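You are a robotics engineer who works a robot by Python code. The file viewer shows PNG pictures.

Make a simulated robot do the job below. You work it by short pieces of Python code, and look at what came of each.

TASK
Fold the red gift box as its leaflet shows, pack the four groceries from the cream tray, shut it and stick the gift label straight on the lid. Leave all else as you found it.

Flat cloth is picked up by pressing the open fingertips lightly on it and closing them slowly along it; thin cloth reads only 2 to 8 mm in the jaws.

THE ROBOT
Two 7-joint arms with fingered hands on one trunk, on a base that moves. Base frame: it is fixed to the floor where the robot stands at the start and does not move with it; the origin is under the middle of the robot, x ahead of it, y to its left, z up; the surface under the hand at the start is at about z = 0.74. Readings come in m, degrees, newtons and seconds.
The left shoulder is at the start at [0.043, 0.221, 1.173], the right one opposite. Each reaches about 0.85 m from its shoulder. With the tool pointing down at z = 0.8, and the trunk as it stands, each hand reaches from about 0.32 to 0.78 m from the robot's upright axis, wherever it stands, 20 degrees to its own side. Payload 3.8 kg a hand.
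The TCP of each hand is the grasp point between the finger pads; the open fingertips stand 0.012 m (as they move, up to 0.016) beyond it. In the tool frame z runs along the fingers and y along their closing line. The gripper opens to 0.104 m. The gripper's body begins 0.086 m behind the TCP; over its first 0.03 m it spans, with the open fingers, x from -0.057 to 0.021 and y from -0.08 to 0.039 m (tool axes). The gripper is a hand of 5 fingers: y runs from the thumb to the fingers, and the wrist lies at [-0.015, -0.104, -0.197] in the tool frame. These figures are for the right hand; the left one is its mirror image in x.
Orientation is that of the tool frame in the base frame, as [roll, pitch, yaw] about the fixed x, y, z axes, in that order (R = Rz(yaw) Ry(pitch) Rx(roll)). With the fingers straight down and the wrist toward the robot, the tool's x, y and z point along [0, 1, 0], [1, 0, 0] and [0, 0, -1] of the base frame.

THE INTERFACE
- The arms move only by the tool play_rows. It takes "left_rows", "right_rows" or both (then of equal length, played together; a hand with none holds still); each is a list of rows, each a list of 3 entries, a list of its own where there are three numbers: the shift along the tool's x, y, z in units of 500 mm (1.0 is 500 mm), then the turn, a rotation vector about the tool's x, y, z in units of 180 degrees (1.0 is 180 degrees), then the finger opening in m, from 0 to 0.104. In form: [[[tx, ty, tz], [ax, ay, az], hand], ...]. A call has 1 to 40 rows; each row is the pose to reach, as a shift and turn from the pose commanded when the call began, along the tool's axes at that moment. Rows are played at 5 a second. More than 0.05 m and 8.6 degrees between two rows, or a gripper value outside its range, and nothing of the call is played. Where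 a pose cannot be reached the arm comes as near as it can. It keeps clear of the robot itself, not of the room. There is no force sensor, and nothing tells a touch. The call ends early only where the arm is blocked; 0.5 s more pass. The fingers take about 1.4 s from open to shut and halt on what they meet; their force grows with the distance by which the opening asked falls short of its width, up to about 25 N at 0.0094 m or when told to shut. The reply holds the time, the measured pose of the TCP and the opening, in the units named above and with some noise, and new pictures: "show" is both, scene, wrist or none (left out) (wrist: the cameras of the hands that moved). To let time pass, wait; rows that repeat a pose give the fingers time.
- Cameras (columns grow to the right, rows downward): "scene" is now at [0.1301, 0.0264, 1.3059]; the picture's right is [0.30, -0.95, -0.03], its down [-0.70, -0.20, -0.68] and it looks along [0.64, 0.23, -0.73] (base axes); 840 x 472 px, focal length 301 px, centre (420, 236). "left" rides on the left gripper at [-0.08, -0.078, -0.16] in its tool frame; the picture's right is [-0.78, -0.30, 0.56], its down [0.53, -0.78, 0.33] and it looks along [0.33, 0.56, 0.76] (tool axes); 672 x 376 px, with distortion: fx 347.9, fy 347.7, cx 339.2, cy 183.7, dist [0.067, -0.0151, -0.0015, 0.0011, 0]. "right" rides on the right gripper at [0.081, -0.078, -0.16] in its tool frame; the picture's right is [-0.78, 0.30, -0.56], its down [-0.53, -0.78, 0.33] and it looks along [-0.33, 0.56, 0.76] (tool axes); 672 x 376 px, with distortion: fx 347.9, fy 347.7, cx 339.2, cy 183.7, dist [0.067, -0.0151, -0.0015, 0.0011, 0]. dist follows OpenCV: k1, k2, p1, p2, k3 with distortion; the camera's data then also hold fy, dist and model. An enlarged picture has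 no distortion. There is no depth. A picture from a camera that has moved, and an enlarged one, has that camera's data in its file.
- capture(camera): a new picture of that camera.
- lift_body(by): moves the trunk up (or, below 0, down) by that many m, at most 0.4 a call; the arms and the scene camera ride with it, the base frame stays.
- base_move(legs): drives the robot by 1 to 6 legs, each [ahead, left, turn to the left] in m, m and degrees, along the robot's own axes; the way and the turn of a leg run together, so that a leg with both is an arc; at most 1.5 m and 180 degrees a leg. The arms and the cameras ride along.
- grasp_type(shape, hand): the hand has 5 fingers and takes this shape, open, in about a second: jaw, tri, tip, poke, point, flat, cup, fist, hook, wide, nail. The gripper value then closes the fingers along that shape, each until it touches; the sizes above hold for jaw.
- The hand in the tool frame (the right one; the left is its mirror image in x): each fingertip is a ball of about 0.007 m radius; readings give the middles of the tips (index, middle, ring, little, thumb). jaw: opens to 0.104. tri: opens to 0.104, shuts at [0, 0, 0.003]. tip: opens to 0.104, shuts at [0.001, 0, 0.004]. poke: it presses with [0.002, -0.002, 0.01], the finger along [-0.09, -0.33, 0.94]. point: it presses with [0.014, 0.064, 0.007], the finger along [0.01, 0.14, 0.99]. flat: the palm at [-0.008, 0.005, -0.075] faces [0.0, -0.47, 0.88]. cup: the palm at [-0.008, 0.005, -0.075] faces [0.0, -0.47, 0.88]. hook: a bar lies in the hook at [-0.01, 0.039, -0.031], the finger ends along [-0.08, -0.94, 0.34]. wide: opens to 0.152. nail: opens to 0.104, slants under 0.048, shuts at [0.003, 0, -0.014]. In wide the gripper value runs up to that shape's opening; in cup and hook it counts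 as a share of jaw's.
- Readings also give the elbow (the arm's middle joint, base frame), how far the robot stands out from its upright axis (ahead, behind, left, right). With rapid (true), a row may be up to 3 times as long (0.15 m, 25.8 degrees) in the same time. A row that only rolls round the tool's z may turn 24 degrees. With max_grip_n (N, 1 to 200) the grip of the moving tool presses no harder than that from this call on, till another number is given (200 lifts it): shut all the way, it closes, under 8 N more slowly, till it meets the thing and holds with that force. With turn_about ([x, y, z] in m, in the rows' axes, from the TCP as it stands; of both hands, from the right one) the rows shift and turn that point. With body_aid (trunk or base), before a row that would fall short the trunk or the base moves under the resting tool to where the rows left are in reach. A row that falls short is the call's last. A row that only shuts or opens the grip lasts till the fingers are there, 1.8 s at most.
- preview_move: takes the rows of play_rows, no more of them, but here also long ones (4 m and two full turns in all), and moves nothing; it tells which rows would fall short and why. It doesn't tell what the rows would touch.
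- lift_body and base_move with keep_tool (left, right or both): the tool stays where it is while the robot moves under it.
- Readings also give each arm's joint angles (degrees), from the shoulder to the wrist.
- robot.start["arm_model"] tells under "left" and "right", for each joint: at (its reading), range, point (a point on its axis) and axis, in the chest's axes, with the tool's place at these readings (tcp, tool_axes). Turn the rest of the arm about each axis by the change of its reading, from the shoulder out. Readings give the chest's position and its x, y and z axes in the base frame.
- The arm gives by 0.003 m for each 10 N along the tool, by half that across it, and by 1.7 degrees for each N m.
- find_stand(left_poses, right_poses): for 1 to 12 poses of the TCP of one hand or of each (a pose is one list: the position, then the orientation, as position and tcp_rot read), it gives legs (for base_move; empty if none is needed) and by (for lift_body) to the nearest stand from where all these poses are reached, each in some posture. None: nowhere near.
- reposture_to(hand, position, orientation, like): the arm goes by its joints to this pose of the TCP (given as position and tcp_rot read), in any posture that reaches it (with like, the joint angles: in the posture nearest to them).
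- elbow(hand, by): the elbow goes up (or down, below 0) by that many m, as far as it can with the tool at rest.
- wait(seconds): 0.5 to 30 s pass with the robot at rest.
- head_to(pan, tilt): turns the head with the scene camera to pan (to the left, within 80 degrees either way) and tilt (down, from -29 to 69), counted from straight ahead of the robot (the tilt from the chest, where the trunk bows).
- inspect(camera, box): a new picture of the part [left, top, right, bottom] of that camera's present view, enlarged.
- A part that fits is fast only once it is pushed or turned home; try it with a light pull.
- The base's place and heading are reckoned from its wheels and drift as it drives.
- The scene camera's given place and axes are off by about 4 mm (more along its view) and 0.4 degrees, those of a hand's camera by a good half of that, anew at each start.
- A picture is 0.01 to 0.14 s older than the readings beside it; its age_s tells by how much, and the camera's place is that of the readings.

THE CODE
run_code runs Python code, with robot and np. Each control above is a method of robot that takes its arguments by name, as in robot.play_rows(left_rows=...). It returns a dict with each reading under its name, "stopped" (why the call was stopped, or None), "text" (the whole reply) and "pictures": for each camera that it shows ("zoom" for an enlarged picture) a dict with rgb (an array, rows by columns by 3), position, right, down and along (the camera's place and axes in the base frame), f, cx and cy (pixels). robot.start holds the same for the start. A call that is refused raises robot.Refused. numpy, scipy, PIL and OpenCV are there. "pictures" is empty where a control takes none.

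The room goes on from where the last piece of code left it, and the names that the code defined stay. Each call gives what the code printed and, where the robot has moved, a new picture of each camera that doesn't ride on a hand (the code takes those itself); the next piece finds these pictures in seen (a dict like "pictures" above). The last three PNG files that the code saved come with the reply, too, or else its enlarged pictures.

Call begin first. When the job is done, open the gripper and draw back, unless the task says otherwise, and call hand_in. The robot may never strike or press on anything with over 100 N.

Request:
begin()

```text
The code runs in /workdir/runs/start0.
clock: 0.0
left_position: [0.3668, 0.3633, 0.9486]
left_tcp_rot: [-179.9, 0.0, 90.0]
left_grip_width: 0.1037
left_shape: jaw
left_fingertips: [[-0.0065, 0.0581, 0.0027], [0.0107, 0.0595, 0.004], [0.0276, 0.0595, 0.0005], [0.0434, 0.0566, -0.0193], [-0.0002, -0.0595, 0.0015]]
left_joint angles: [-18.4, 44.3, 37.6, 139.6, 53.1, -86.2, 14.4]
left_elbow: [-0.0169, 0.4376, 0.9865]
right_position: [0.5036, -0.0118, 1.0172]
right_tcp_rot: [-179.9, 0.0, 89.9]
right_grip_width: 0.1036
right_shape: jaw
right_fingertips: [[0.0055, 0.0585, 0.0026], [-0.0115, 0.0584, 0.004], [-0.0281, 0.0587, -0.001], [-0.0426, 0.0575, -0.0194], [0.0005, -0.0591, 0.0018]]
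right_joint angles: [49.7, 0.6, -34.5, 109.5, 4.4, -114.2, 36.1]
right_elbow: [0.2622, -0.2087, 0.9754]
trunk travel left (down, up): [-0.249, 0.207]
robot x, y, heading: [0.0017, 0.0024, -0.1]
stands out: [0.579, 0.316, 0.512, 0.3]
chest position: [0.004, 0.0009, 1.1774]
chest axes: [[0.9935, 0.0, -0.1139], [0.0, 1.0, -0.0001], [0.1139, 0.0001, 0.9935]]
head pan, tilt: [17.8, 40.7]
at 0 s; pictures: scene
```

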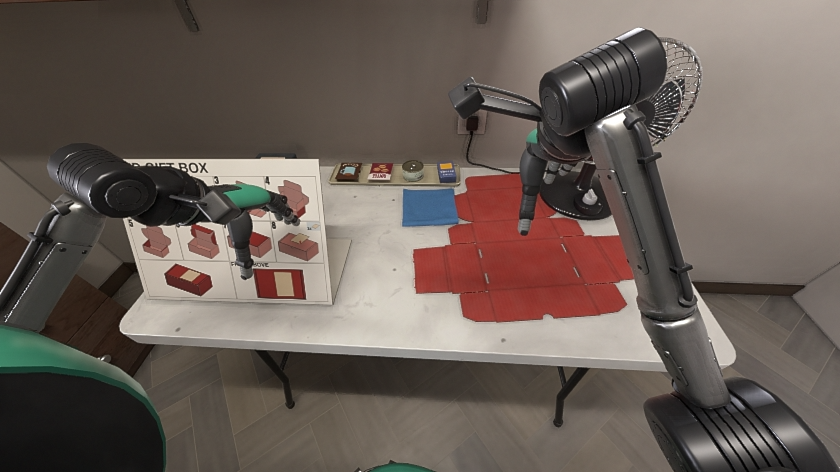

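```python
import json
print({k:(v if k not in('pictures','text','arm_model') else '') for k,v in robot.start.items()})
print(robot.start['arm_model'])
print(robot.start['text'])
r=robot.inspect(camera='scene',box=[110,140,360,320])
print({k:v for k,v in r['pictures']['zoom'].items() if k!='rgb'}, r['pictures']['zoom']['rgb'].shape)
r=robot.inspect(camera='scene',box=[310,140,510,250])
r=robot.inspect(camera='scene',box=[390,150,690,340])
```

```text
{'stopped': None, 'text': '', 'clock': 0.0, 'left_position': [0.3668, 0.3633, 0.9486], 'left_tcp_rot': [-179.9, 0.0, 90.0], 'left_grip_width': 0.1037, 'left_shape': 'jaw', 'left_fingertips': [[-0.0065, 0.0581, 0.0027], [0.0107, 0.0595, 0.004], [0.0276, 0.0595, 0.0005], [0.0434, 0.0566, -0.0193], [-0.0002, -0.0595, 0.0015]], 'left_joint angles': [-18.4, 44.3, 37.6, 139.6, 53.1, -86.2, 14.4], 'left_elbow': [-0.0169, 0.4376, 0.9865], 'right_position': [0.5036, -0.0118, 1.0172], 'right_tcp_rot': [-179.9, 0.0, 89.9], 'right_grip_width': 0.1036, 'right_shape': 'jaw', 'right_fingertips': [[0.0055, 0.0585, 0.0026], [-0.0115, 0.0584, 0.004], [-0.0281, 0.0587, -0.001], [-0.0426, 0.0575, -0.0194], [0.0005, -0.0591, 0.0018]], 'right_joint angles': [49.7, 0.6, -34.5, 109.5, 4.4, -114.2, 36.1], 'right_elbow': [0.2622, -0.2087, 0.9754], 'trunk travel left (down, up)': [-0.249, 0.207], 'robot x, y, heading': [0.0017, 0.0024, -0.1], 'stands out': [0.579, 0.316, 0.512, 0.3], 'chest position': [0.004, 0.0009, 1.1774], 'chest axes': [[0.9935, 0.0, -0.1139], [0.0, 1.0, -0.0001], [0.1139, 0.0001, 0.9935]], 'head pan, tilt': [17.8, 40.7], 'pictures': '', 'arm_model': ''}
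{'left': {'at': [-18.35, 44.25, 37.57, 139.61, 53.15, -86.21, 14.42], 'range': [[-66.0, 170.0], [-23.0, 147.0], [-147.0, 147.0], [2.0, 144.0], [-164.0, 164.0], [-115.0, 115.0], [-172.0, 172.0]], 'point': [[0.0398, 0.152, 0.0003], [0.0398, 0.221, 0.0003], [0.02, 0.2821, -0.0593], [0.0001, 0.4377, -0.1937], [0.0941, 0.4348, -0.1384], [0.2605, 0.3794, -0.0006], [0.2984, 0.3794, -0.0405]], 'axis': [[0.0, -1.0, -0.0001], [0.9492, 0.0, -0.3147], [0.2254, -0.6979, 0.6798], [0.4046, -0.5677, -0.7169], [-0.746, 0.2485, -0.6178], [-0.1805, -0.9685, -0.1716], [-0.6888, 0.0, 0.7249]], 'slides': [False, False, False, False, False, False, False], 'tcp': [0.3867, 0.3644, -0.1847], 'tool_axes': [[0.0, 1.0, 0.0001], [0.9935, 0.0, 0.1139], [0.1139, 0.0001, -0.9935]]}, 'right': {'at': [49.7, 0.64, -34.46, 109.45, 4.39, -114.16, 36.07], 'range': [[-66.0, 170.0], [-23.0, 147.0], [-147.0, 147.0], [2.0, 144.0], [-164.0, 164.0], [-115.0, 115.0], [-172.0, 172.0]], 'point': [[0.0398, -0.1522, 0.0002], [0.0398, -0.2212, 0.0002], [0.1066, -0.2222, -0.0564], [0.2784, -0.2077, -0.1701], [0.3316, -0.1461, -0.0976], [0.3881, -0.0263, 0.0819], [0.4259, -0.0263, 0.042]], 'axis': [[0.0, -1.0, -0.0001], [-0.6467, 0.0001, -0.7628], [0.7627, -0.011, -0.6466], [0.3589, -0.8245, 0.4374], [0.2533, 0.5371, 0.8046], [0.4266, -0.8085, 0.4054], [0.6885, -0.0004, -0.7252]], 'slides': [False, False, False, False, False, False, False], 'tcp': [0.5142, -0.0114, -0.1022], 'tool_axes': [[0.0005, 1.0, 0.0], [0.9935, -0.0005, 0.1134], [0.1134, -0.0001, -0.9935]]}}
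clock: 0.0
left_position: [0.3668, 0.3633, 0.9486]
left_tcp_rot: [-179.9, 0.0, 90.0]
left_grip_width: 0.1037
left_shape: jaw
left_fingertips: [[-0.0065, 0.0581, 0.0027], [0.0107, 0.0595, 0.004], [0.0276, 0.0595, 0.0005], [0.0434, 0.0566, -0.0193], [-0.0002, -0.0595, 0.0015]]
left_joint angles: [-18.4, 44.3, 37.6, 139.6, 53.1, -86.2, 14.4]
left_elbow: [-0.0169, 0.4376, 0.9865]
right_position: [0.5036, -0.0118, 1.0172]
right_tcp_rot: [-179.9, 0.0, 89.9]
right_grip_width: 0.1036
right_shape: jaw
right_fingertips: [[0.0055, 0.0585, 0.0026], [-0.0115, 0.0584, 0.004], [-0.0281, 0.0587, -0.001], [-0.0426, 0.0575, -0.0194], [0.0005, -0.0591, 0.0018]]
right_joint angles: [49.7, 0.6, -34.5, 109.5, 4.4, -114.2, 36.1]
right_elbow: [0.2622, -0.2087, 0.9754]
trunk travel left (down, up): [-0.249, 0.207]
robot x, y, heading: [0.0017, 0.0024, -0.1]
stands out: [0.579, 0.316, 0.512, 0.3]
chest position: [0.004, 0.0009, 1.1774]
chest axes: [[0.9935, 0.0, -0.1139], [0.0, 1.0, -0.0001], [0.1139, 0.0001, 0.9935]]
head pan, tilt: [17.8, 40.7]
{'position': array([0.1301, 0.0264, 1.3059]), 'right': array([ 0.3045, -0.9519, -0.0348]), 'down': array([-0.7026, -0.1997, -0.683 ]), 'along': array([ 0.6432,  0.2324, -0.7296]), 'f': 790.3, 'cx': 905.1, 'cy': 251.7, 'age_s': 0.127} (472, 840, 3)
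at 0 s; pictures: 002_zoom.png, 003_zoom.png, 004_zoom.png
```

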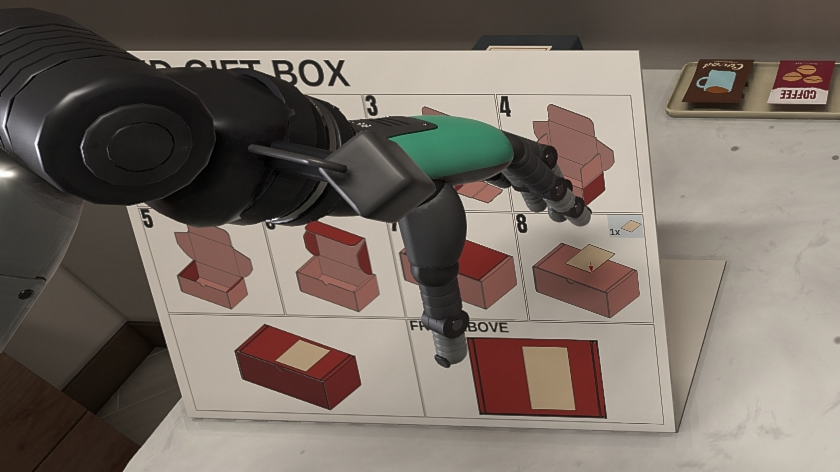

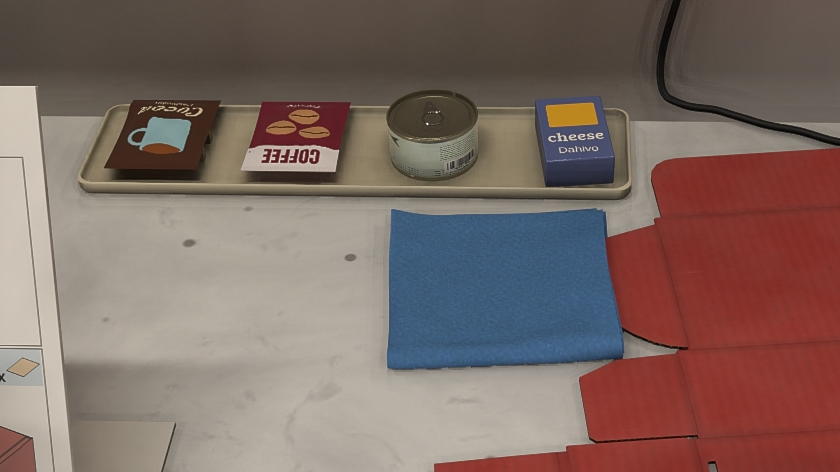

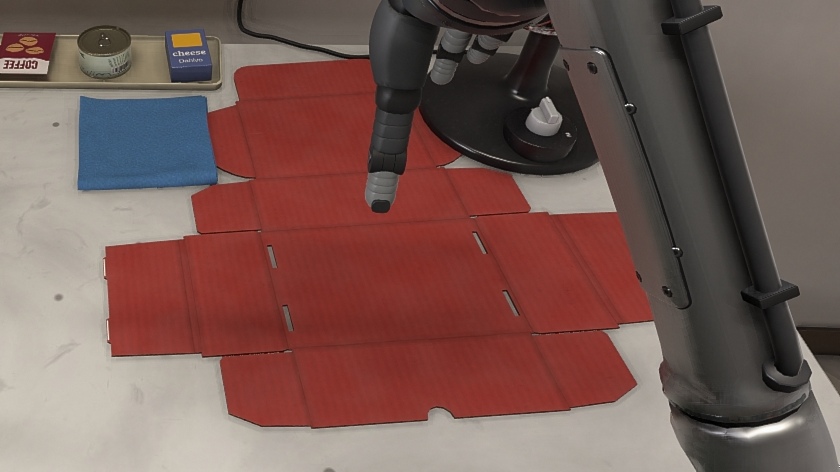

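```python
from scipy.spatial.transform import Rotation as Rot, Slerp
from PIL import Image, ImageDraw
import cv2, time
np.set_printoptions(precision=4,suppress=True)
S={'last':robot.start}
def rpy2R(e): return Rot.from_euler('xyz',e,degrees=True).as_matrix()
def R2rpy(R): return Rot.from_matrix(R).as_euler('xyz',degrees=True)
def Rz(a): return Rot.from_euler('z',a,degrees=True).as_matrix()
def Ry(a): return Rot.from_euler('y',a,degrees=True).as_matrix()
def Rx(a): return Rot.from_euler('x',a,degrees=True).as_matrix()
RD=np.array([[0,1,0],[1,0,0],[0,0,-1.]])
def meas(h,r=None):
    r=r or S['last']
    return np.array(r[h+'_position']),rpy2R(r[h+'_tcp_rot'])
CMD={h:[*meas(h),0.104] for h in('left','right')}
def upd(r):
    if 'left_position' in r: S['last']=r
    return r
def sync(h=None):
    for k in ([h] if h else ['left','right']):
        p,R=meas(k); CMD[k][0]=p; CMD[k][1]=R
def stat(r=None):
    r=r or S['last']
    for h in('left','right'):
        p,R=meas(h,r)
        print(h,p,np.array(r[h+'_tcp_rot']),'g',r[h+'_grip_width'],'err mm',np.round((p-CMD[h][0])*1000,1),'ang %.1f'%np.degrees(Rot.from_matrix(R@CMD[h][1].T).magnitude()),'J',r[h+'_joint angles'])
    print('t',r['clock'],'stopped',r['stopped'])
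def interp(p0,R0,g0,p1,R1,g1,n):
    rv=Rot.from_matrix(R0.T@R1).as_rotvec()
    return [(p0+(p1-p0)*(i/n),R0@Rot.from_rotvec(rv*i/n).as_matrix(),g0+(g1-g0)*i/n) for i in range(1,n+1)]
def nsteps(p0,R0,p1,R1,step,ast):
    return max(1,int(np.ceil(np.linalg.norm(p1-p0)/step-1e-6)),int(np.ceil(np.degrees(Rot.from_matrix(R0.T@R1).magnitude())/ast-1e-6)))
def torows(h,poses):
    p0,R0,_=CMD[h]
    return [[list(map(float,R0.T@(p-p0)/0.5)),list(map(float,Rot.from_matrix(R0.T@R).as_rotvec()/np.pi)),float(np.clip(g,0,0.152))] for p,R,g in poses]
def play(L=None,Rr=None,show=None,**kw):
    n=len(L) if L else len(Rr)
    r=None
    for i in range(0,n,40):
        a={}
        if L: a['left_rows']=torows('left',L[i:i+40])
        if Rr: a['right_rows']=torows('right',Rr[i:i+40])
        if show and i+40>=n: a['show']=show
        r=upd(robot.play_rows(**a,**kw))
        if L: CMD['left']=list(L[i:i+40][-1])
        if Rr: CMD['right']=list(Rr[i:i+40][-1])
        if r['stopped']:
            print('STOPPED:',r['stopped']); 
            S['stopped']=r['stopped']
            break
    return r
def path(h,wps,step=0.04,ast=8):
    # wps: list of (p,R,g) with None for keep
    p0,R0,g0=CMD[h]; out=[]
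    for w in wps:
        w=list(w)+[None]*(3-len(w))
        p1=p0 if w[0] is None else np.array(w[0],float); R1=R0 if w[1] is None else w[1]; g1=g0 if w[2] is None else w[2]
        out+=interp(p0,R0,g0,p1,R1,g1,nsteps(p0,R0,p1,R1,step,ast))
        p0,R0,g0=p1,R1,g1
    return out
def go(h,p=None,R=None,g=None,step=0.04,ast=8,**kw):
    P=path(h,[(p,R,g)],step,ast)
    return play(L=P,**kw) if h=='left' else play(Rr=P,**kw)
def gop(h,wps,step=0.04,ast=8,**kw):
    P=path(h,wps,step,ast)
    return play(L=P,**kw) if h=='left' else play(Rr=P,**kw)
def go2(l,r,step=0.04,ast=8,**kw):
    T={}
    for h,w in(('left',l),('right',r)):
        w=list(w)+[None]*(3-len(w)); p0,R0,g0=CMD[h]
        T[h]=(p0 if w[0] is None else np.array(w[0],float),R0 if w[1] is None else w[1],g0 if w[2] is None else w[2])
    n=max(nsteps(CMD[h][0],CMD[h][1],T[h][0],T[h][1],step,ast) for h in T)
    return play(interp(*CMD['left'],*T['left'],n),interp(*CMD['right'],*T['right'],n),**kw)
def prev(h,wps):
    p0,R0,g0=CMD[h]; P=[]
    for w in wps:
        w=list(w)+[None]*(3-len(w))
        p0=p0 if w[0] is None else np.array(w[0],float); R0=R0 if w[1] is None else w[1]; g0=g0 if w[2] is None else w[2]
        P.append((p0,R0,g0))
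    r=robot.preview_move(**{h+'_rows':torows(h,P)})
    return r
def ray(pic,u,v):
    if 'dist' in pic and pic.get('dist') is not None:
        K=np.array([[pic['f'],0,pic['cx']],[0,pic.get('fy',pic['f']),pic['cy']],[0,0,1]])
        x,y=cv2.undistortPoints(np.array([[[u,v]]],float),K,np.array(pic['dist'],float))[0,0]
    else:
        x=(u-pic['cx'])/pic['f']; y=(v-pic['cy'])/pic['f']
    d=np.array(pic['along'])+x*np.array(pic['right'])+y*np.array(pic['down'])
    return np.array(pic['position']),d/np.linalg.norm(d)
def onz(pic,u,v,z=0.74):
    o,d=ray(pic,u,v); return o+d*(z-o[2])/d[2]
def proj(pic,P):
    P=np.atleast_2d(np.array(P,float))-np.array(pic['position'])
    c=np.stack([P@pic['right'],P@pic['down'],P@pic['along']],1)
    if 'dist' in pic and pic.get('dist') is not None:
        K=np.array([[pic['f'],0,pic['cx']],[0,pic.get('fy',pic['f']),pic['cy']],[0,0,1]])
        return cv2.projectPoints(c,np.zeros(3),np.zeros(3),K,np.array(pic['dist'],float))[0][:,0]
    return np.stack([pic['cx']+pic['f']*c[:,0]/c[:,2],pic['cy']+pic['f']*c[:,1]/c[:,2]],1)
def tri(obs):
    A=np.zeros((3,3));b=np.zeros(3);rs=[]
    for pic,u,v in obs:
        o,d=ray(pic,u,v);M=np.eye(3)-np.outer(d,d);A+=M;b+=M@o;rs.append((o,M))
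    X=np.linalg.solve(A,b)
    return X,[round(float(np.linalg.norm(M@(X-o))*1000),1) for o,M in rs]
def save(pic,name):
    Image.fromarray(pic['rgb'] if isinstance(pic,dict) else pic).save(name+'.png')
def cap(c,name=None):
    r=robot.capture(camera=c); p=r['pictures'][c]
    if name: save(p,name)
    return p
def zoom(c,box,name=None):
    r=robot.inspect(camera=c,box=[int(b) for b in box]); p=r['pictures']['zoom']
    if name: save(p,name)
    return p
print(prev('left',[([0.30,0.52,1.0],)])['text'])
print(prev('right',[([0.36,-0.40,1.02],)])['text'])
r=go2(([0.30,0.52,1.02],),([0.36,-0.40,1.02],)); stat()
```

```text
every row is in reach
left fingertips at the last pose, as now bent (base frame): [[0.357, 0.515, 0.998], [0.358, 0.532, 0.997], [0.359, 0.549, 1.001], [0.356, 0.564, 1.02], [0.24, 0.521, 0.999]]
every row is in reach
right fingertips at the last pose, as now bent (base frame): [[0.417, -0.394, 1.017], [0.418, -0.411, 1.016], [0.418, -0.428, 1.02], [0.416, -0.443, 1.039], [0.3, -0.4, 1.018]]
left [0.2995 0.5217 1.0204] [-179.9    0.1   90. ] g 0.1037 err mm [-0.5  1.7  0.4] ang 0.1 J [-18.3, 43.8, 68.2, 122.0, 72.3, -99.3, -11.8]
right [ 0.3607 -0.3994  1.0185] [-180.    -0.1   89.9] g 0.1039 err mm [ 0.7  0.6 -1.5] ang 0.1 J [-9.0, 47.9, 46.2, 135.5, 63.4, -97.7, 11.2]
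t 2.8 stopped None
at 3 s; pictures: scene
```

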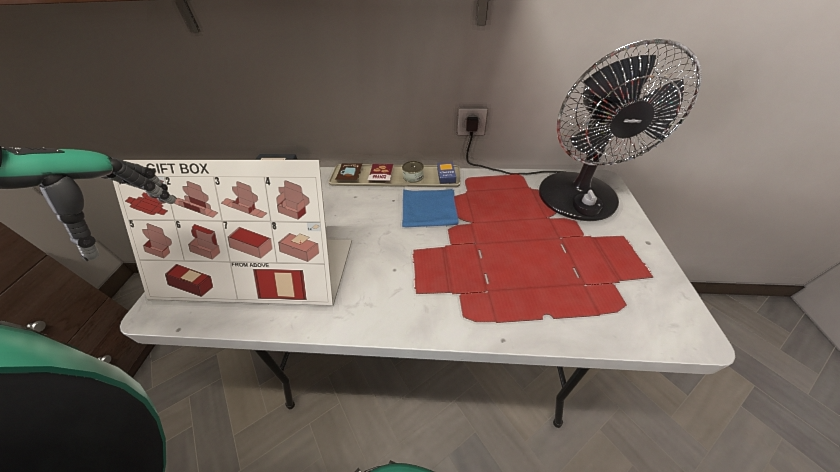

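```python
go('left',[0.22,0.56,1.05]); stat()
a=zoom('scene',[115,165,255,235],'a'); b=zoom('scene',[200,165,340,235],'b'); c=zoom('scene',[110,145,350,310],'c')
```

```text
left [0.2192 0.5622 1.0514] [180.   0.  90.] g 0.1037 err mm [-0.8  2.2  1.4] ang 0.1 J [-33.6, 42.4, 89.0, 118.3, 85.3, -101.2, -19.8]
right [ 0.3593 -0.4003  1.0177] [-179.9    0.    89.9] g 0.1039 err mm [-0.7 -0.3 -2.3] ang 0.0 J [-8.8, 48.0, 46.1, 135.6, 63.4, -97.9, 11.3]
t 3.9 stopped None
at 4 s; pictures: scene, a.png, b.png, c.png
```

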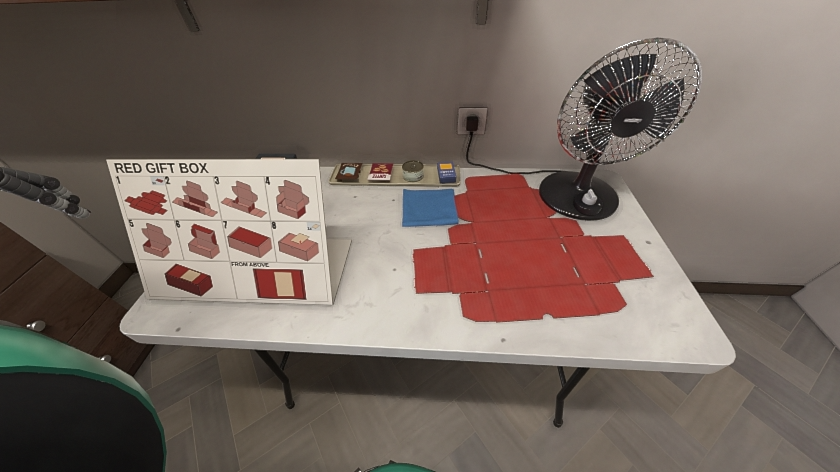

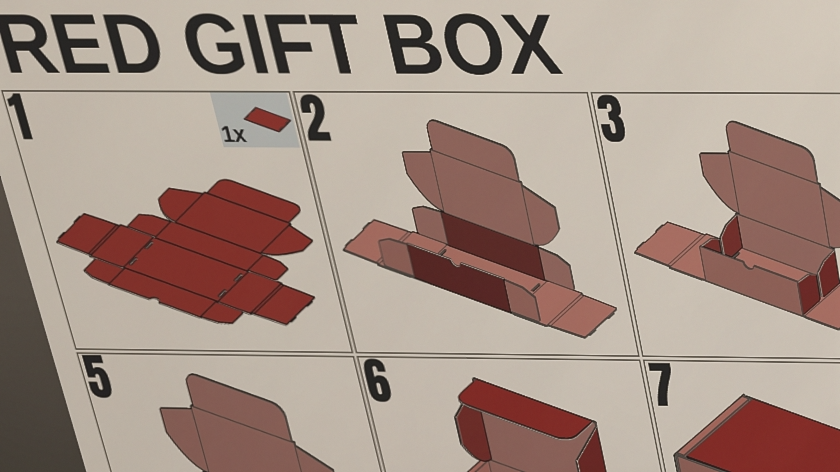

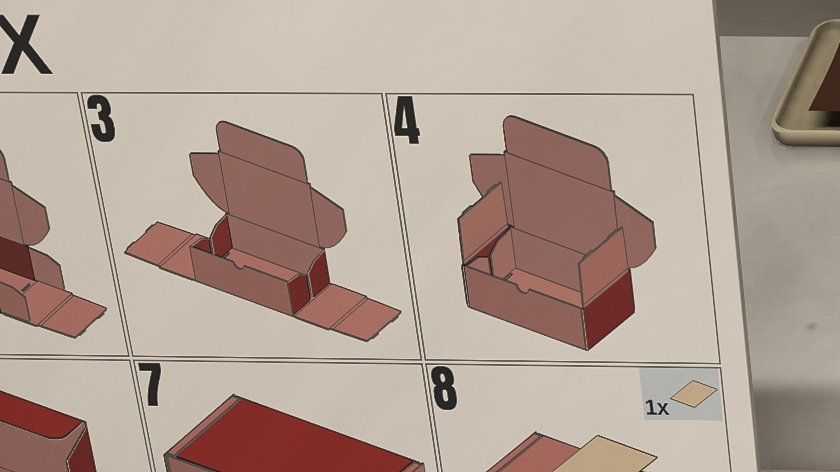

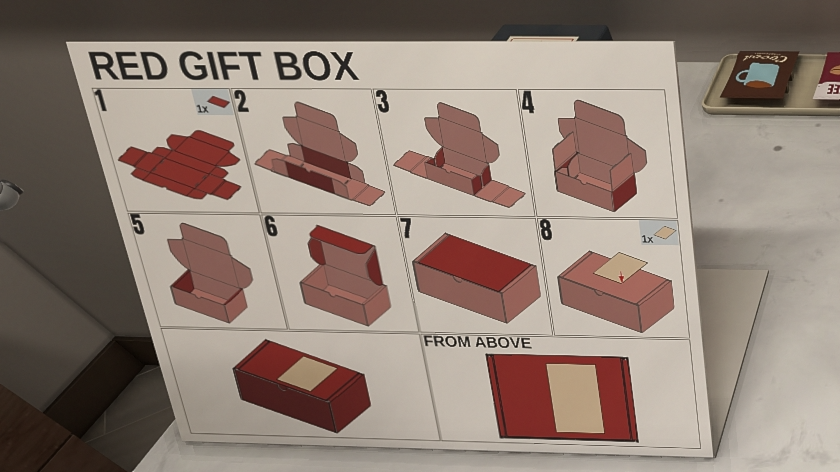

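```python
a=zoom('scene',[125,210,235,272],'a'); b=zoom('scene',[220,210,330,272],'b'); c=zoom('scene',[150,250,330,310],'c')
```

```text
at 4 s; pictures: a.png, b.png, c.png
```

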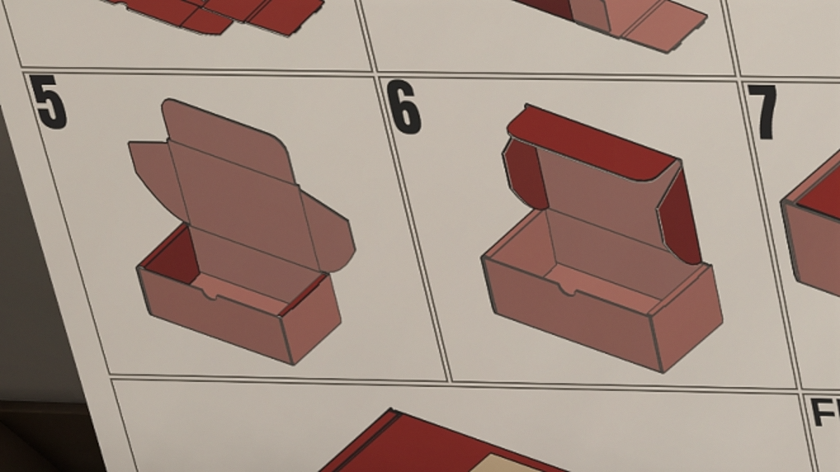

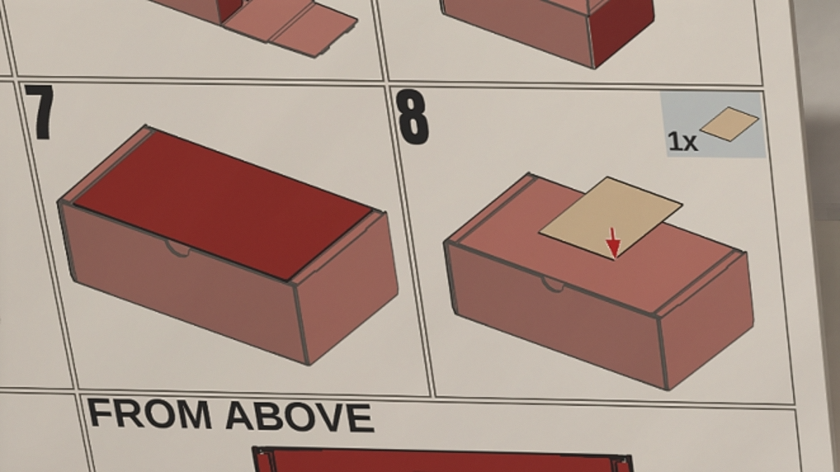

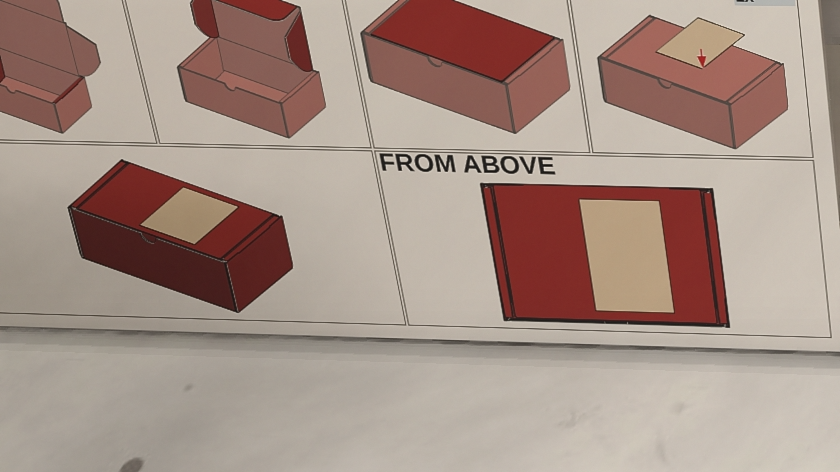

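```python
def ortho(pics,x0,x1,y0,y1,z=0.74,res=0.001,grid=0.05,name=None):
    xs=np.arange(x1,x0,-res); ys=np.arange(y1,y0,-res)
    X,Y=np.meshgrid(xs,ys,indexing='ij'); P=np.stack([X.ravel(),Y.ravel(),np.full(X.size,z)],1)
    out=np.zeros((len(xs),len(ys),3),np.uint8)
    for pic in pics:
        uv=proj(pic,P).reshape(len(xs),len(ys),2).astype(np.float32)
        H,W=pic['rgb'].shape[:2]
        fr=((P-pic['position'])@pic['along']).reshape(len(xs),len(ys))>0.01
        m=(uv[...,0]>1)&(uv[...,0]<W-2)&(uv[...,1]>1)&(uv[...,1]<H-2)&fr
        im=cv2.remap(pic['rgb'],uv[...,0],uv[...,1],cv2.INTER_LINEAR)
        out[m]=im[m]
    im=Image.fromarray(out); d=ImageDraw.Draw(im)
    if grid:
        for x in np.arange(np.ceil(x0/grid)*grid,x1,grid):
            v=(x1-x)/res; d.text((2,v-5),'%.2f'%x,fill=(255,255,0))
            for y in np.arange(np.ceil(y0/grid)*grid,y1,grid):
                u=(y1-y)/res; d.line([u-3,v,u+3,v],fill=(0,255,255)); d.line([u,v-3,u,v+3],fill=(0,255,255))
        for y in np.arange(np.ceil(y0/grid)*grid,y1,grid):
            d.text(((y1-y)/res-12,2),'%.2f'%y,fill=(255,255,0))
    if name: im.save(name+'.png')
    return im
full=cap('scene')
Z=[zoom('scene',b) for b in([390,160,550,250],[520,160,680,250],[390,240,550,330],[520,240,680,330])]
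ortho([full]+Z,0.25,1.05,-0.4,0.6,name='a')
a=zoom('scene',[230,135,330,185],'b')
```

```text
at 4 s; pictures: a.png, b.png
```

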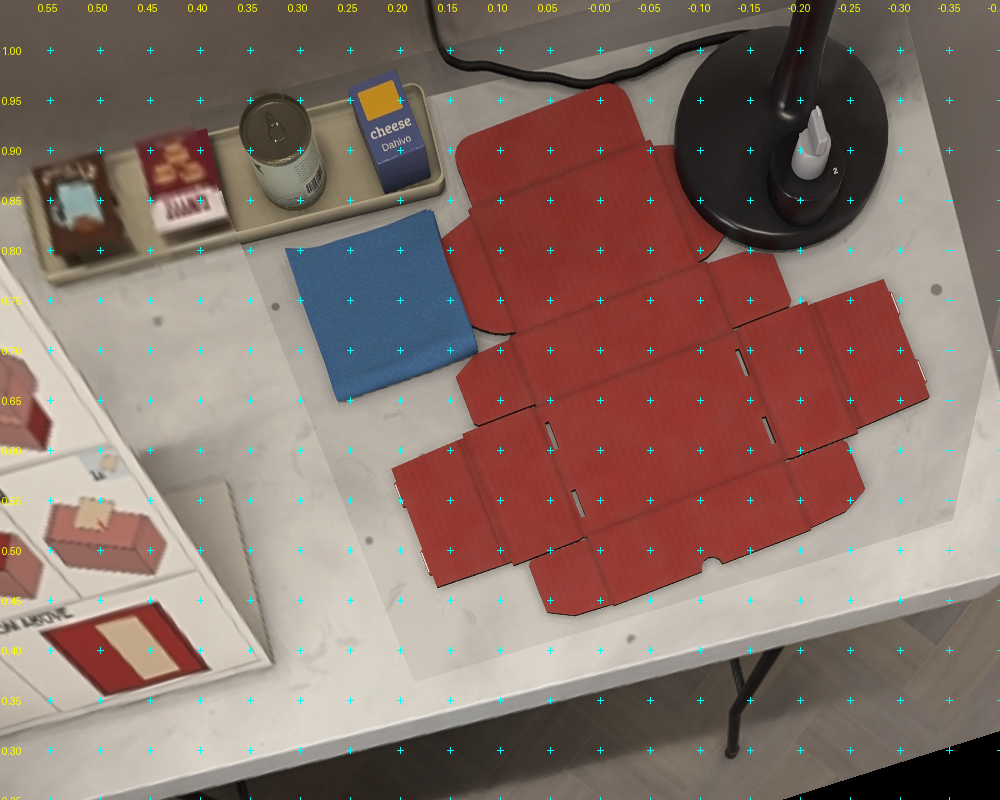

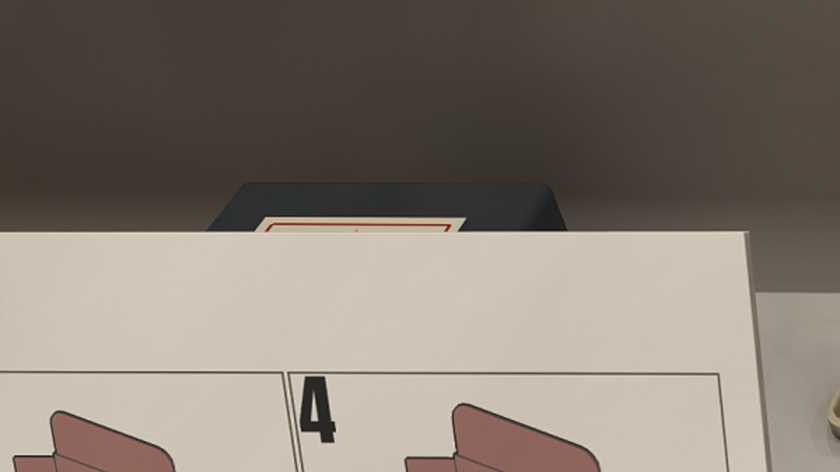

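```python
r=upd(robot.lift_body(by=0.2)); sync(); stat(); print(r['text'])
r=upd(robot.head_to(pan=35,tilt=40)); save(r['pictures']['scene'],'a'); P35=r['pictures']['scene']
r=upd(robot.head_to(pan=-30,tilt=60)); save(r['pictures']['scene'],'b')
r=upd(robot.head_to(pan=50,tilt=62)); save(r['pictures']['scene'],'c')
r=upd(robot.head_to(pan=10,tilt=30))
```

```text
left [0.2188 0.5609 1.2484] [-179.9    0.    90. ] g 0.1037 err mm [0. 0. 0.] ang 0.0 J [-19.3, 43.1, 76.9, 116.8, 72.7, -110.1, -20.3]
right [ 0.3591 -0.3993  1.2175] [-179.8    0.    89.9] g 0.1039 err mm [0. 0. 0.] ang 0.0 J [-5.4, 47.0, 36.2, 130.6, 57.6, -99.1, 10.0]
t 7.0 stopped None
clock: 7.0
left_position: [0.2188, 0.5609, 1.2484]
left_tcp_rot: [-179.9, 0.0, 90.0]
left_grip_width: 0.1037
left_shape: jaw
left_fingertips: [[-0.0065, 0.0581, 0.0027], [0.0107, 0.0595, 0.004], [0.0276, 0.0595, 0.0005], [0.0434, 0.0566, -0.0193], [-0.0002, -0.0595, 0.0015]]
left_joint angles: [-19.3, 43.1, 76.9, 116.8, 72.7, -110.1, -20.3]
left_elbow: [-0.0477, 0.4417, 1.1944]
right_position: [0.3591, -0.3993, 1.2175]
right_tcp_rot: [-179.8, 0.0, 89.9]
right_grip_width: 0.1039
right_shape: jaw
right_fingertips: [[0.0055, 0.0585, 0.0026], [-0.0115, 0.0584, 0.004], [-0.0281, 0.0587, -0.001], [-0.0426, 0.0575, -0.0194], [0.0005, -0.0591, 0.0018]]
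right_joint angles: [-5.4, 47.0, 36.2, 130.6, 57.6, -99.1, 10.0]
right_elbow: [0.0145, -0.4535, 1.1909]
trunk travel left (down, up): [-0.449, 0.007]
robot x, y, heading: [0.0017, 0.0024, -0.1]
stands out: [0.435, 0.316, 0.624, 0.518]
chest position: [-0.0289, -0.0003, 1.3782]
chest axes: [[1.0, 0.0, -0.0005], [0.0, 1.0, 0.0], [0.0005, 0.0, 1.0]]
head pan, tilt: [17.8, 40.7]
at 13 s; pictures: scene, a.png, b.png, c.png
```

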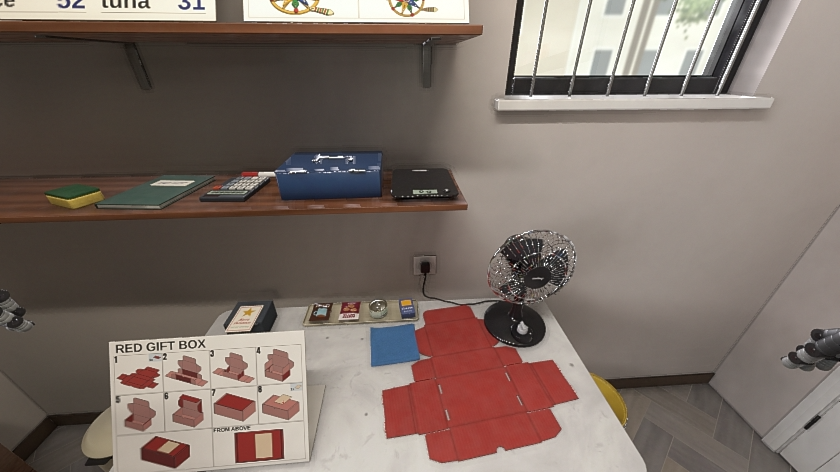

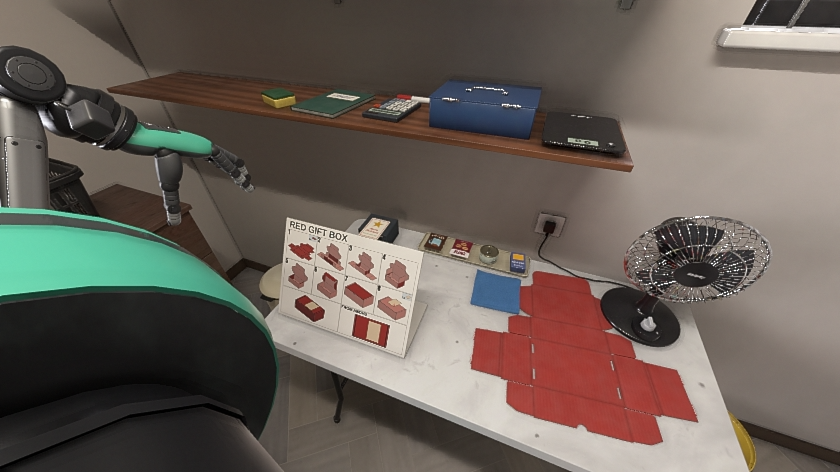

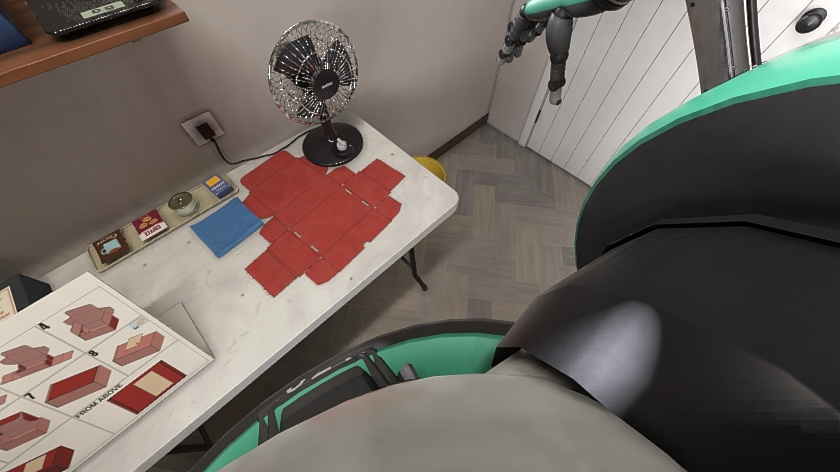

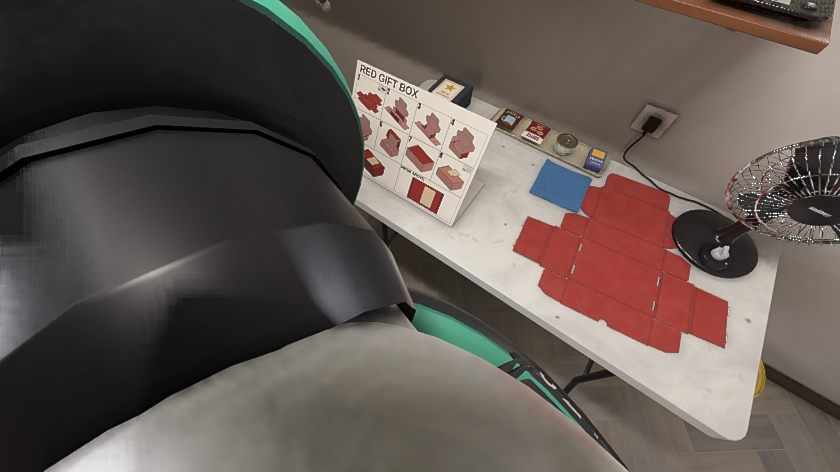

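```python
r=upd(robot.head_to(pan=20,tilt=45)); F1=r['pictures']['scene']
print(proj(F1,[[0.78,0.72,0.8],[0.87,0.37,0.76],[0.65,-0.05,0.74]]))
def zoomat(c,P,w,name=None,pic=None):
    pic=pic or cap(c)
    u,v=proj(pic,P)[0]; H,W=pic['rgb'].shape[:2]; h=w*H/W
    u=np.clip(u,w/2,W-w/2); v=np.clip(v,h/2,H-h/2)
    return zoom(c,[u-w/2,v-h/2,u+w/2,v+h/2],name)
za=zoomat('scene',[0.76,0.72,0.8],140,'a',F1)
zb=zoomat('scene',[0.87,0.37,0.76],140,'b',F1)
zc=zoomat('scene',[0.68,-0.05,0.74],320,'c',F1)
```

```text
[[311.3988 202.1115]
 [406.6077 216.166 ]
 [509.1463 297.773 ]]
at 15 s; pictures: scene, a.png, b.png, c.png
```

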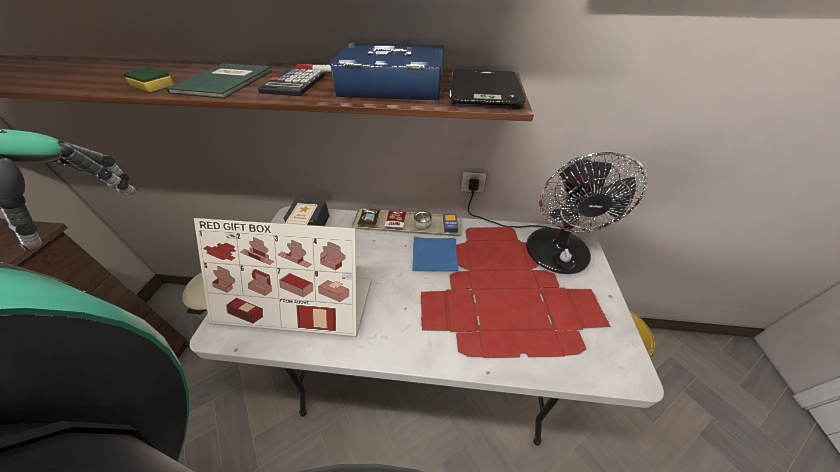

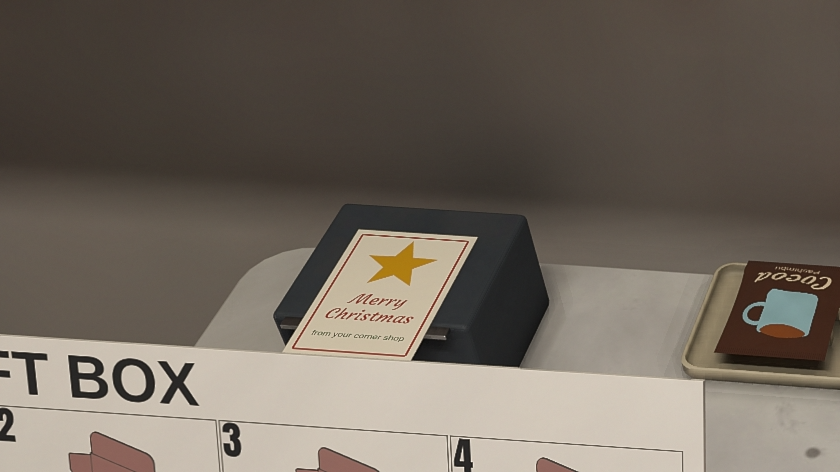

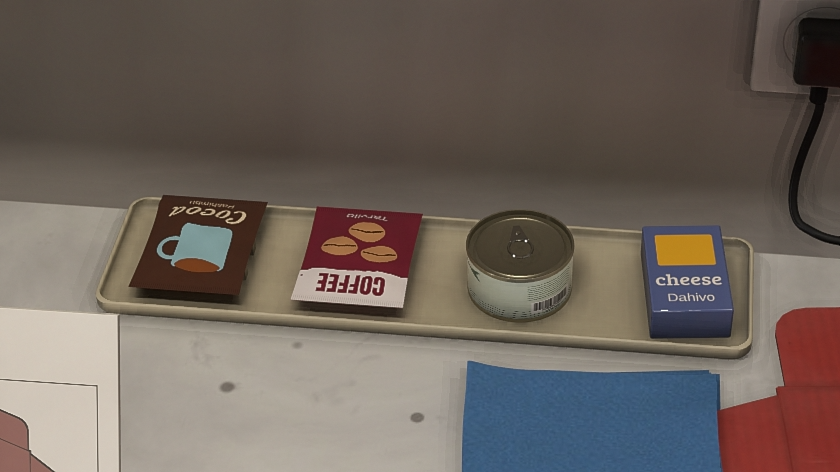

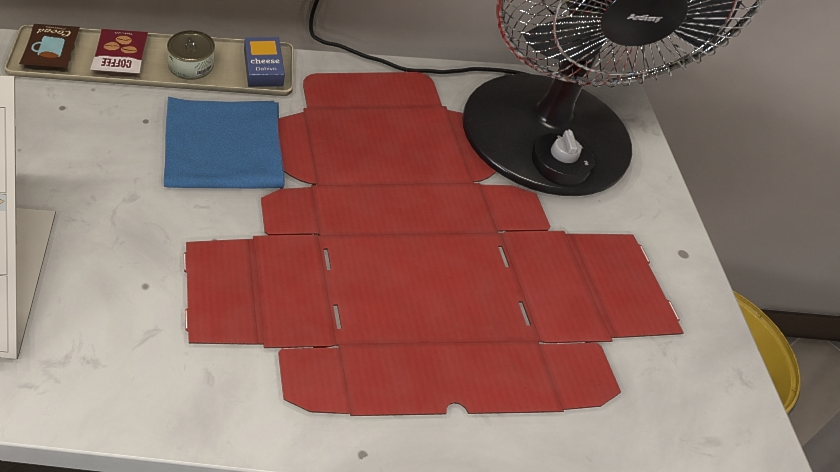

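```python
za=zoomat('scene',[0.84,-0.10,0.74],100,'a',F1)
zb=zoomat('scene',[0.76,0.13,0.74],100,'b',F1)
zc=zoomat('scene',[0.53,0.12,0.74],120,'c',F1)
```

```text
at 15 s; pictures: a.png, b.png, c.png
```

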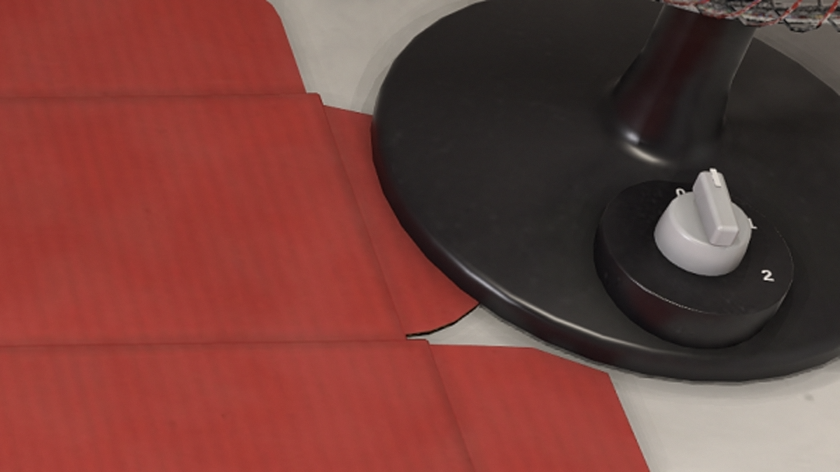

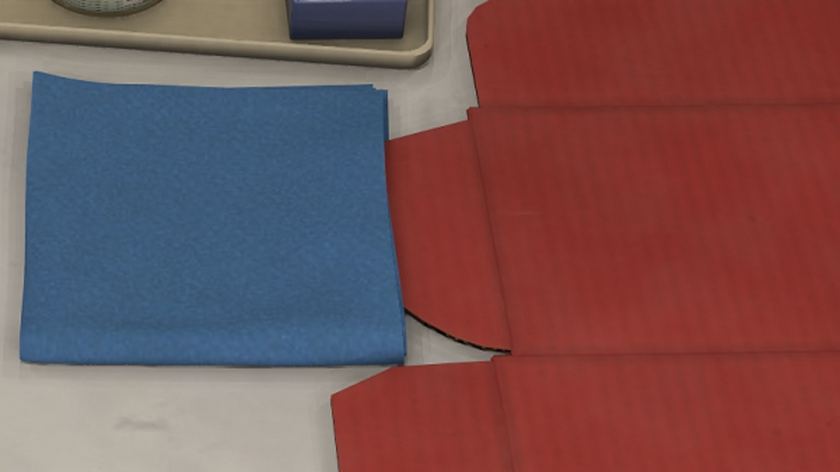

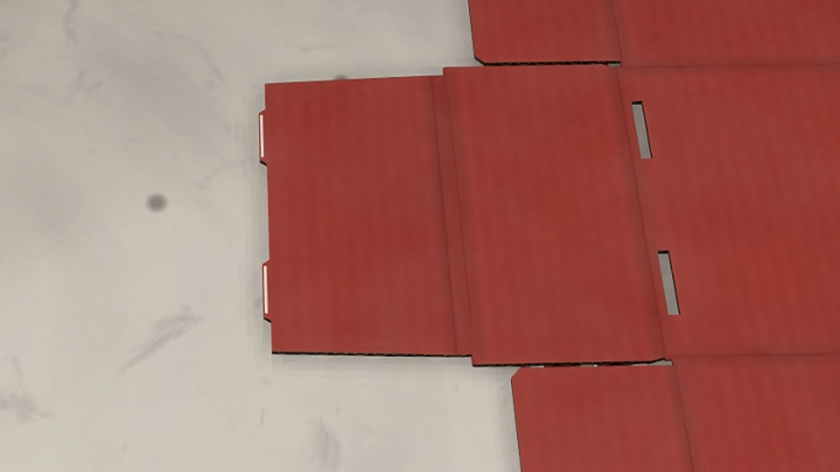

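```python
Z1=[zoomat('scene',[x,y,0.74],150,None,F1) for x,y in[(0.85,0.05),(0.87,-0.15),(0.68,0.1),(0.72,-0.2),(0.5,0.08),(0.55,-0.22),(0.6,-0.05)]]
ortho([F1],0.15,1.15,-0.55,1.0,res=0.0015,grid=0.1,name='a')
ortho([F1]+Z1,0.40,1.0,-0.36,0.24,res=0.0006,name='b')
```

```text
at 15 s; pictures: a.png, b.png
```

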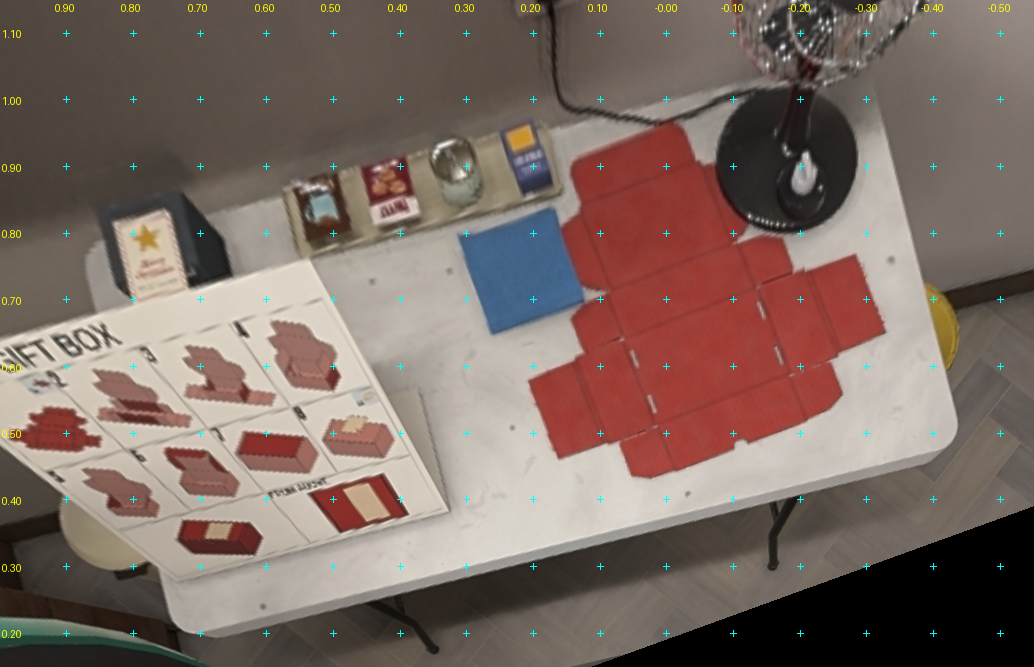

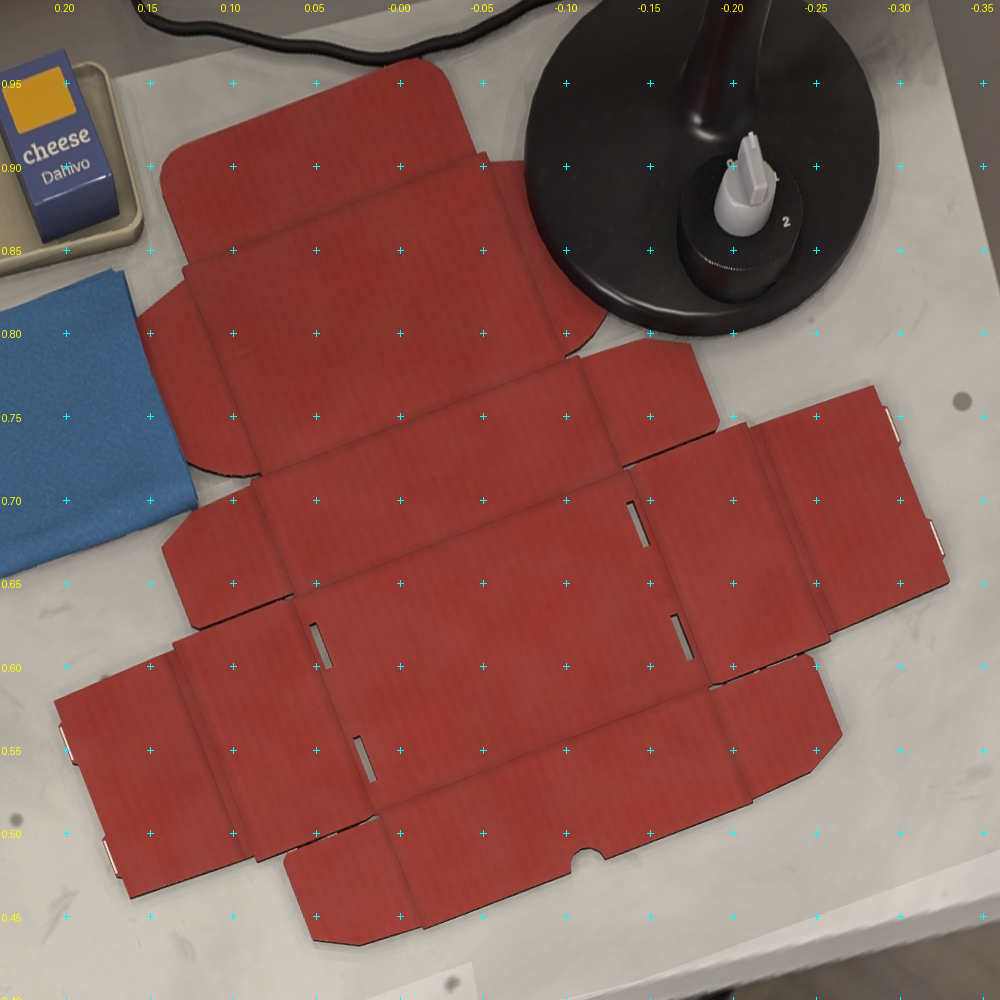

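```python
TH=14.3; QW=Rz(-TH)   # base -> work frame
def meas(h,r=None):
    r=r or S['last']
    return QW@np.array(r[h+'_position']),QW@rpy2R(r[h+'_tcp_rot'])
def W(pic):
    if pic.get('W'): return pic
    q=dict(pic)
    for k in('position','right','down','along'): q[k]=QW@np.array(pic[k])
    q['W']=True; return q
def cap(c,name=None):
    p=W(robot.capture(camera=c)['pictures'][c])
    if name: save(p,name)
    return p
def zoom(c,box,name=None):
    p=W(robot.inspect(camera=c,box=[int(b) for b in box])['pictures']['zoom'])
    if name: save(p,name)
    return p
def stat(r=None):
    r=r or S['last']
    for h in('left','right'):
        p,R=meas(h,r)
        print(h,p,np.round(R2rpy(R@RD.T),1),'g',r[h+'_grip_width'],'err mm',np.round((p-CMD[h][0])*1000,1),'ang %.1f'%np.degrees(Rot.from_matrix(R@CMD[h][1].T).magnitude()),'J',r[h+'_joint angles'],'elb',np.round(QW@np.array(r[h+'_elbow']),2))
    print('t',r['clock'],'stopped',r['stopped'],'chest',np.round(QW@np.array(r['chest position']),3))
def head(pan,tilt,name=None):
    r=upd(robot.head_to(pan=pan,tilt=tilt)); p=W(r['pictures']['scene'])
    if name: save(p,name)
    return p
Z0=[W(p) for p in Z]; full0=W(full); Z1=[W(p) for p in Z1]; F1=W(F1)
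r=upd(robot.base_move(legs=[[0,0,14.4],[-0.03,-0.19,0]])); sync(); stat(); print(r['robot x, y, heading'])
r=upd(robot.lift_body(by=-0.15)); sync(); stat()
F2=head(0,52)
ortho([F2],0.25,1.1,-0.65,0.75,res=0.0014,grid=0.1,name='a')
```

```text
left [0.187  0.3705 1.2509] [0.  0.  0.3] g 0.1037 err mm [0. 0. 0.] ang 0.0 J [-19.3, 43.2, 76.9, 116.8, 72.7, -110.2, -20.2] elb [-0.08  0.25  1.19]
right [ 0.3299 -0.5904  1.2188] [ 0.1  0.  -0. ] g 0.1039 err mm [0. 0. 0.] ang 0.0 J [-5.2, 47.2, 36.2, 130.5, 57.8, -99.2, 10.1] elb [-0.01 -0.64  1.19]
t 17.8 stopped None chest [-0.06  -0.192  1.379]
[0.0202, -0.1896, 14.4]
left [0.1881 0.3722 1.1026] [ 0.  -0.1  0.3] g 0.1037 err mm [0. 0. 0.] ang 0.0 J [-12.0, 41.7, 79.3, 117.7, 71.7, -115.2, -22.2] elb [-0.05  0.25  1.03]
right [ 0.3309 -0.5876  1.0716] [ 0.  -0.1 -0. ] g 0.1039 err mm [0. 0. 0.] ang 0.0 J [-2.8, 44.6, 40.3, 133.5, 58.6, -102.2, 8.9] elb [ 0.   -0.63  1.03]
t 20.2 stopped None chest [-0.041 -0.189  1.227]
at 21 s; pictures: scene, a.png
```

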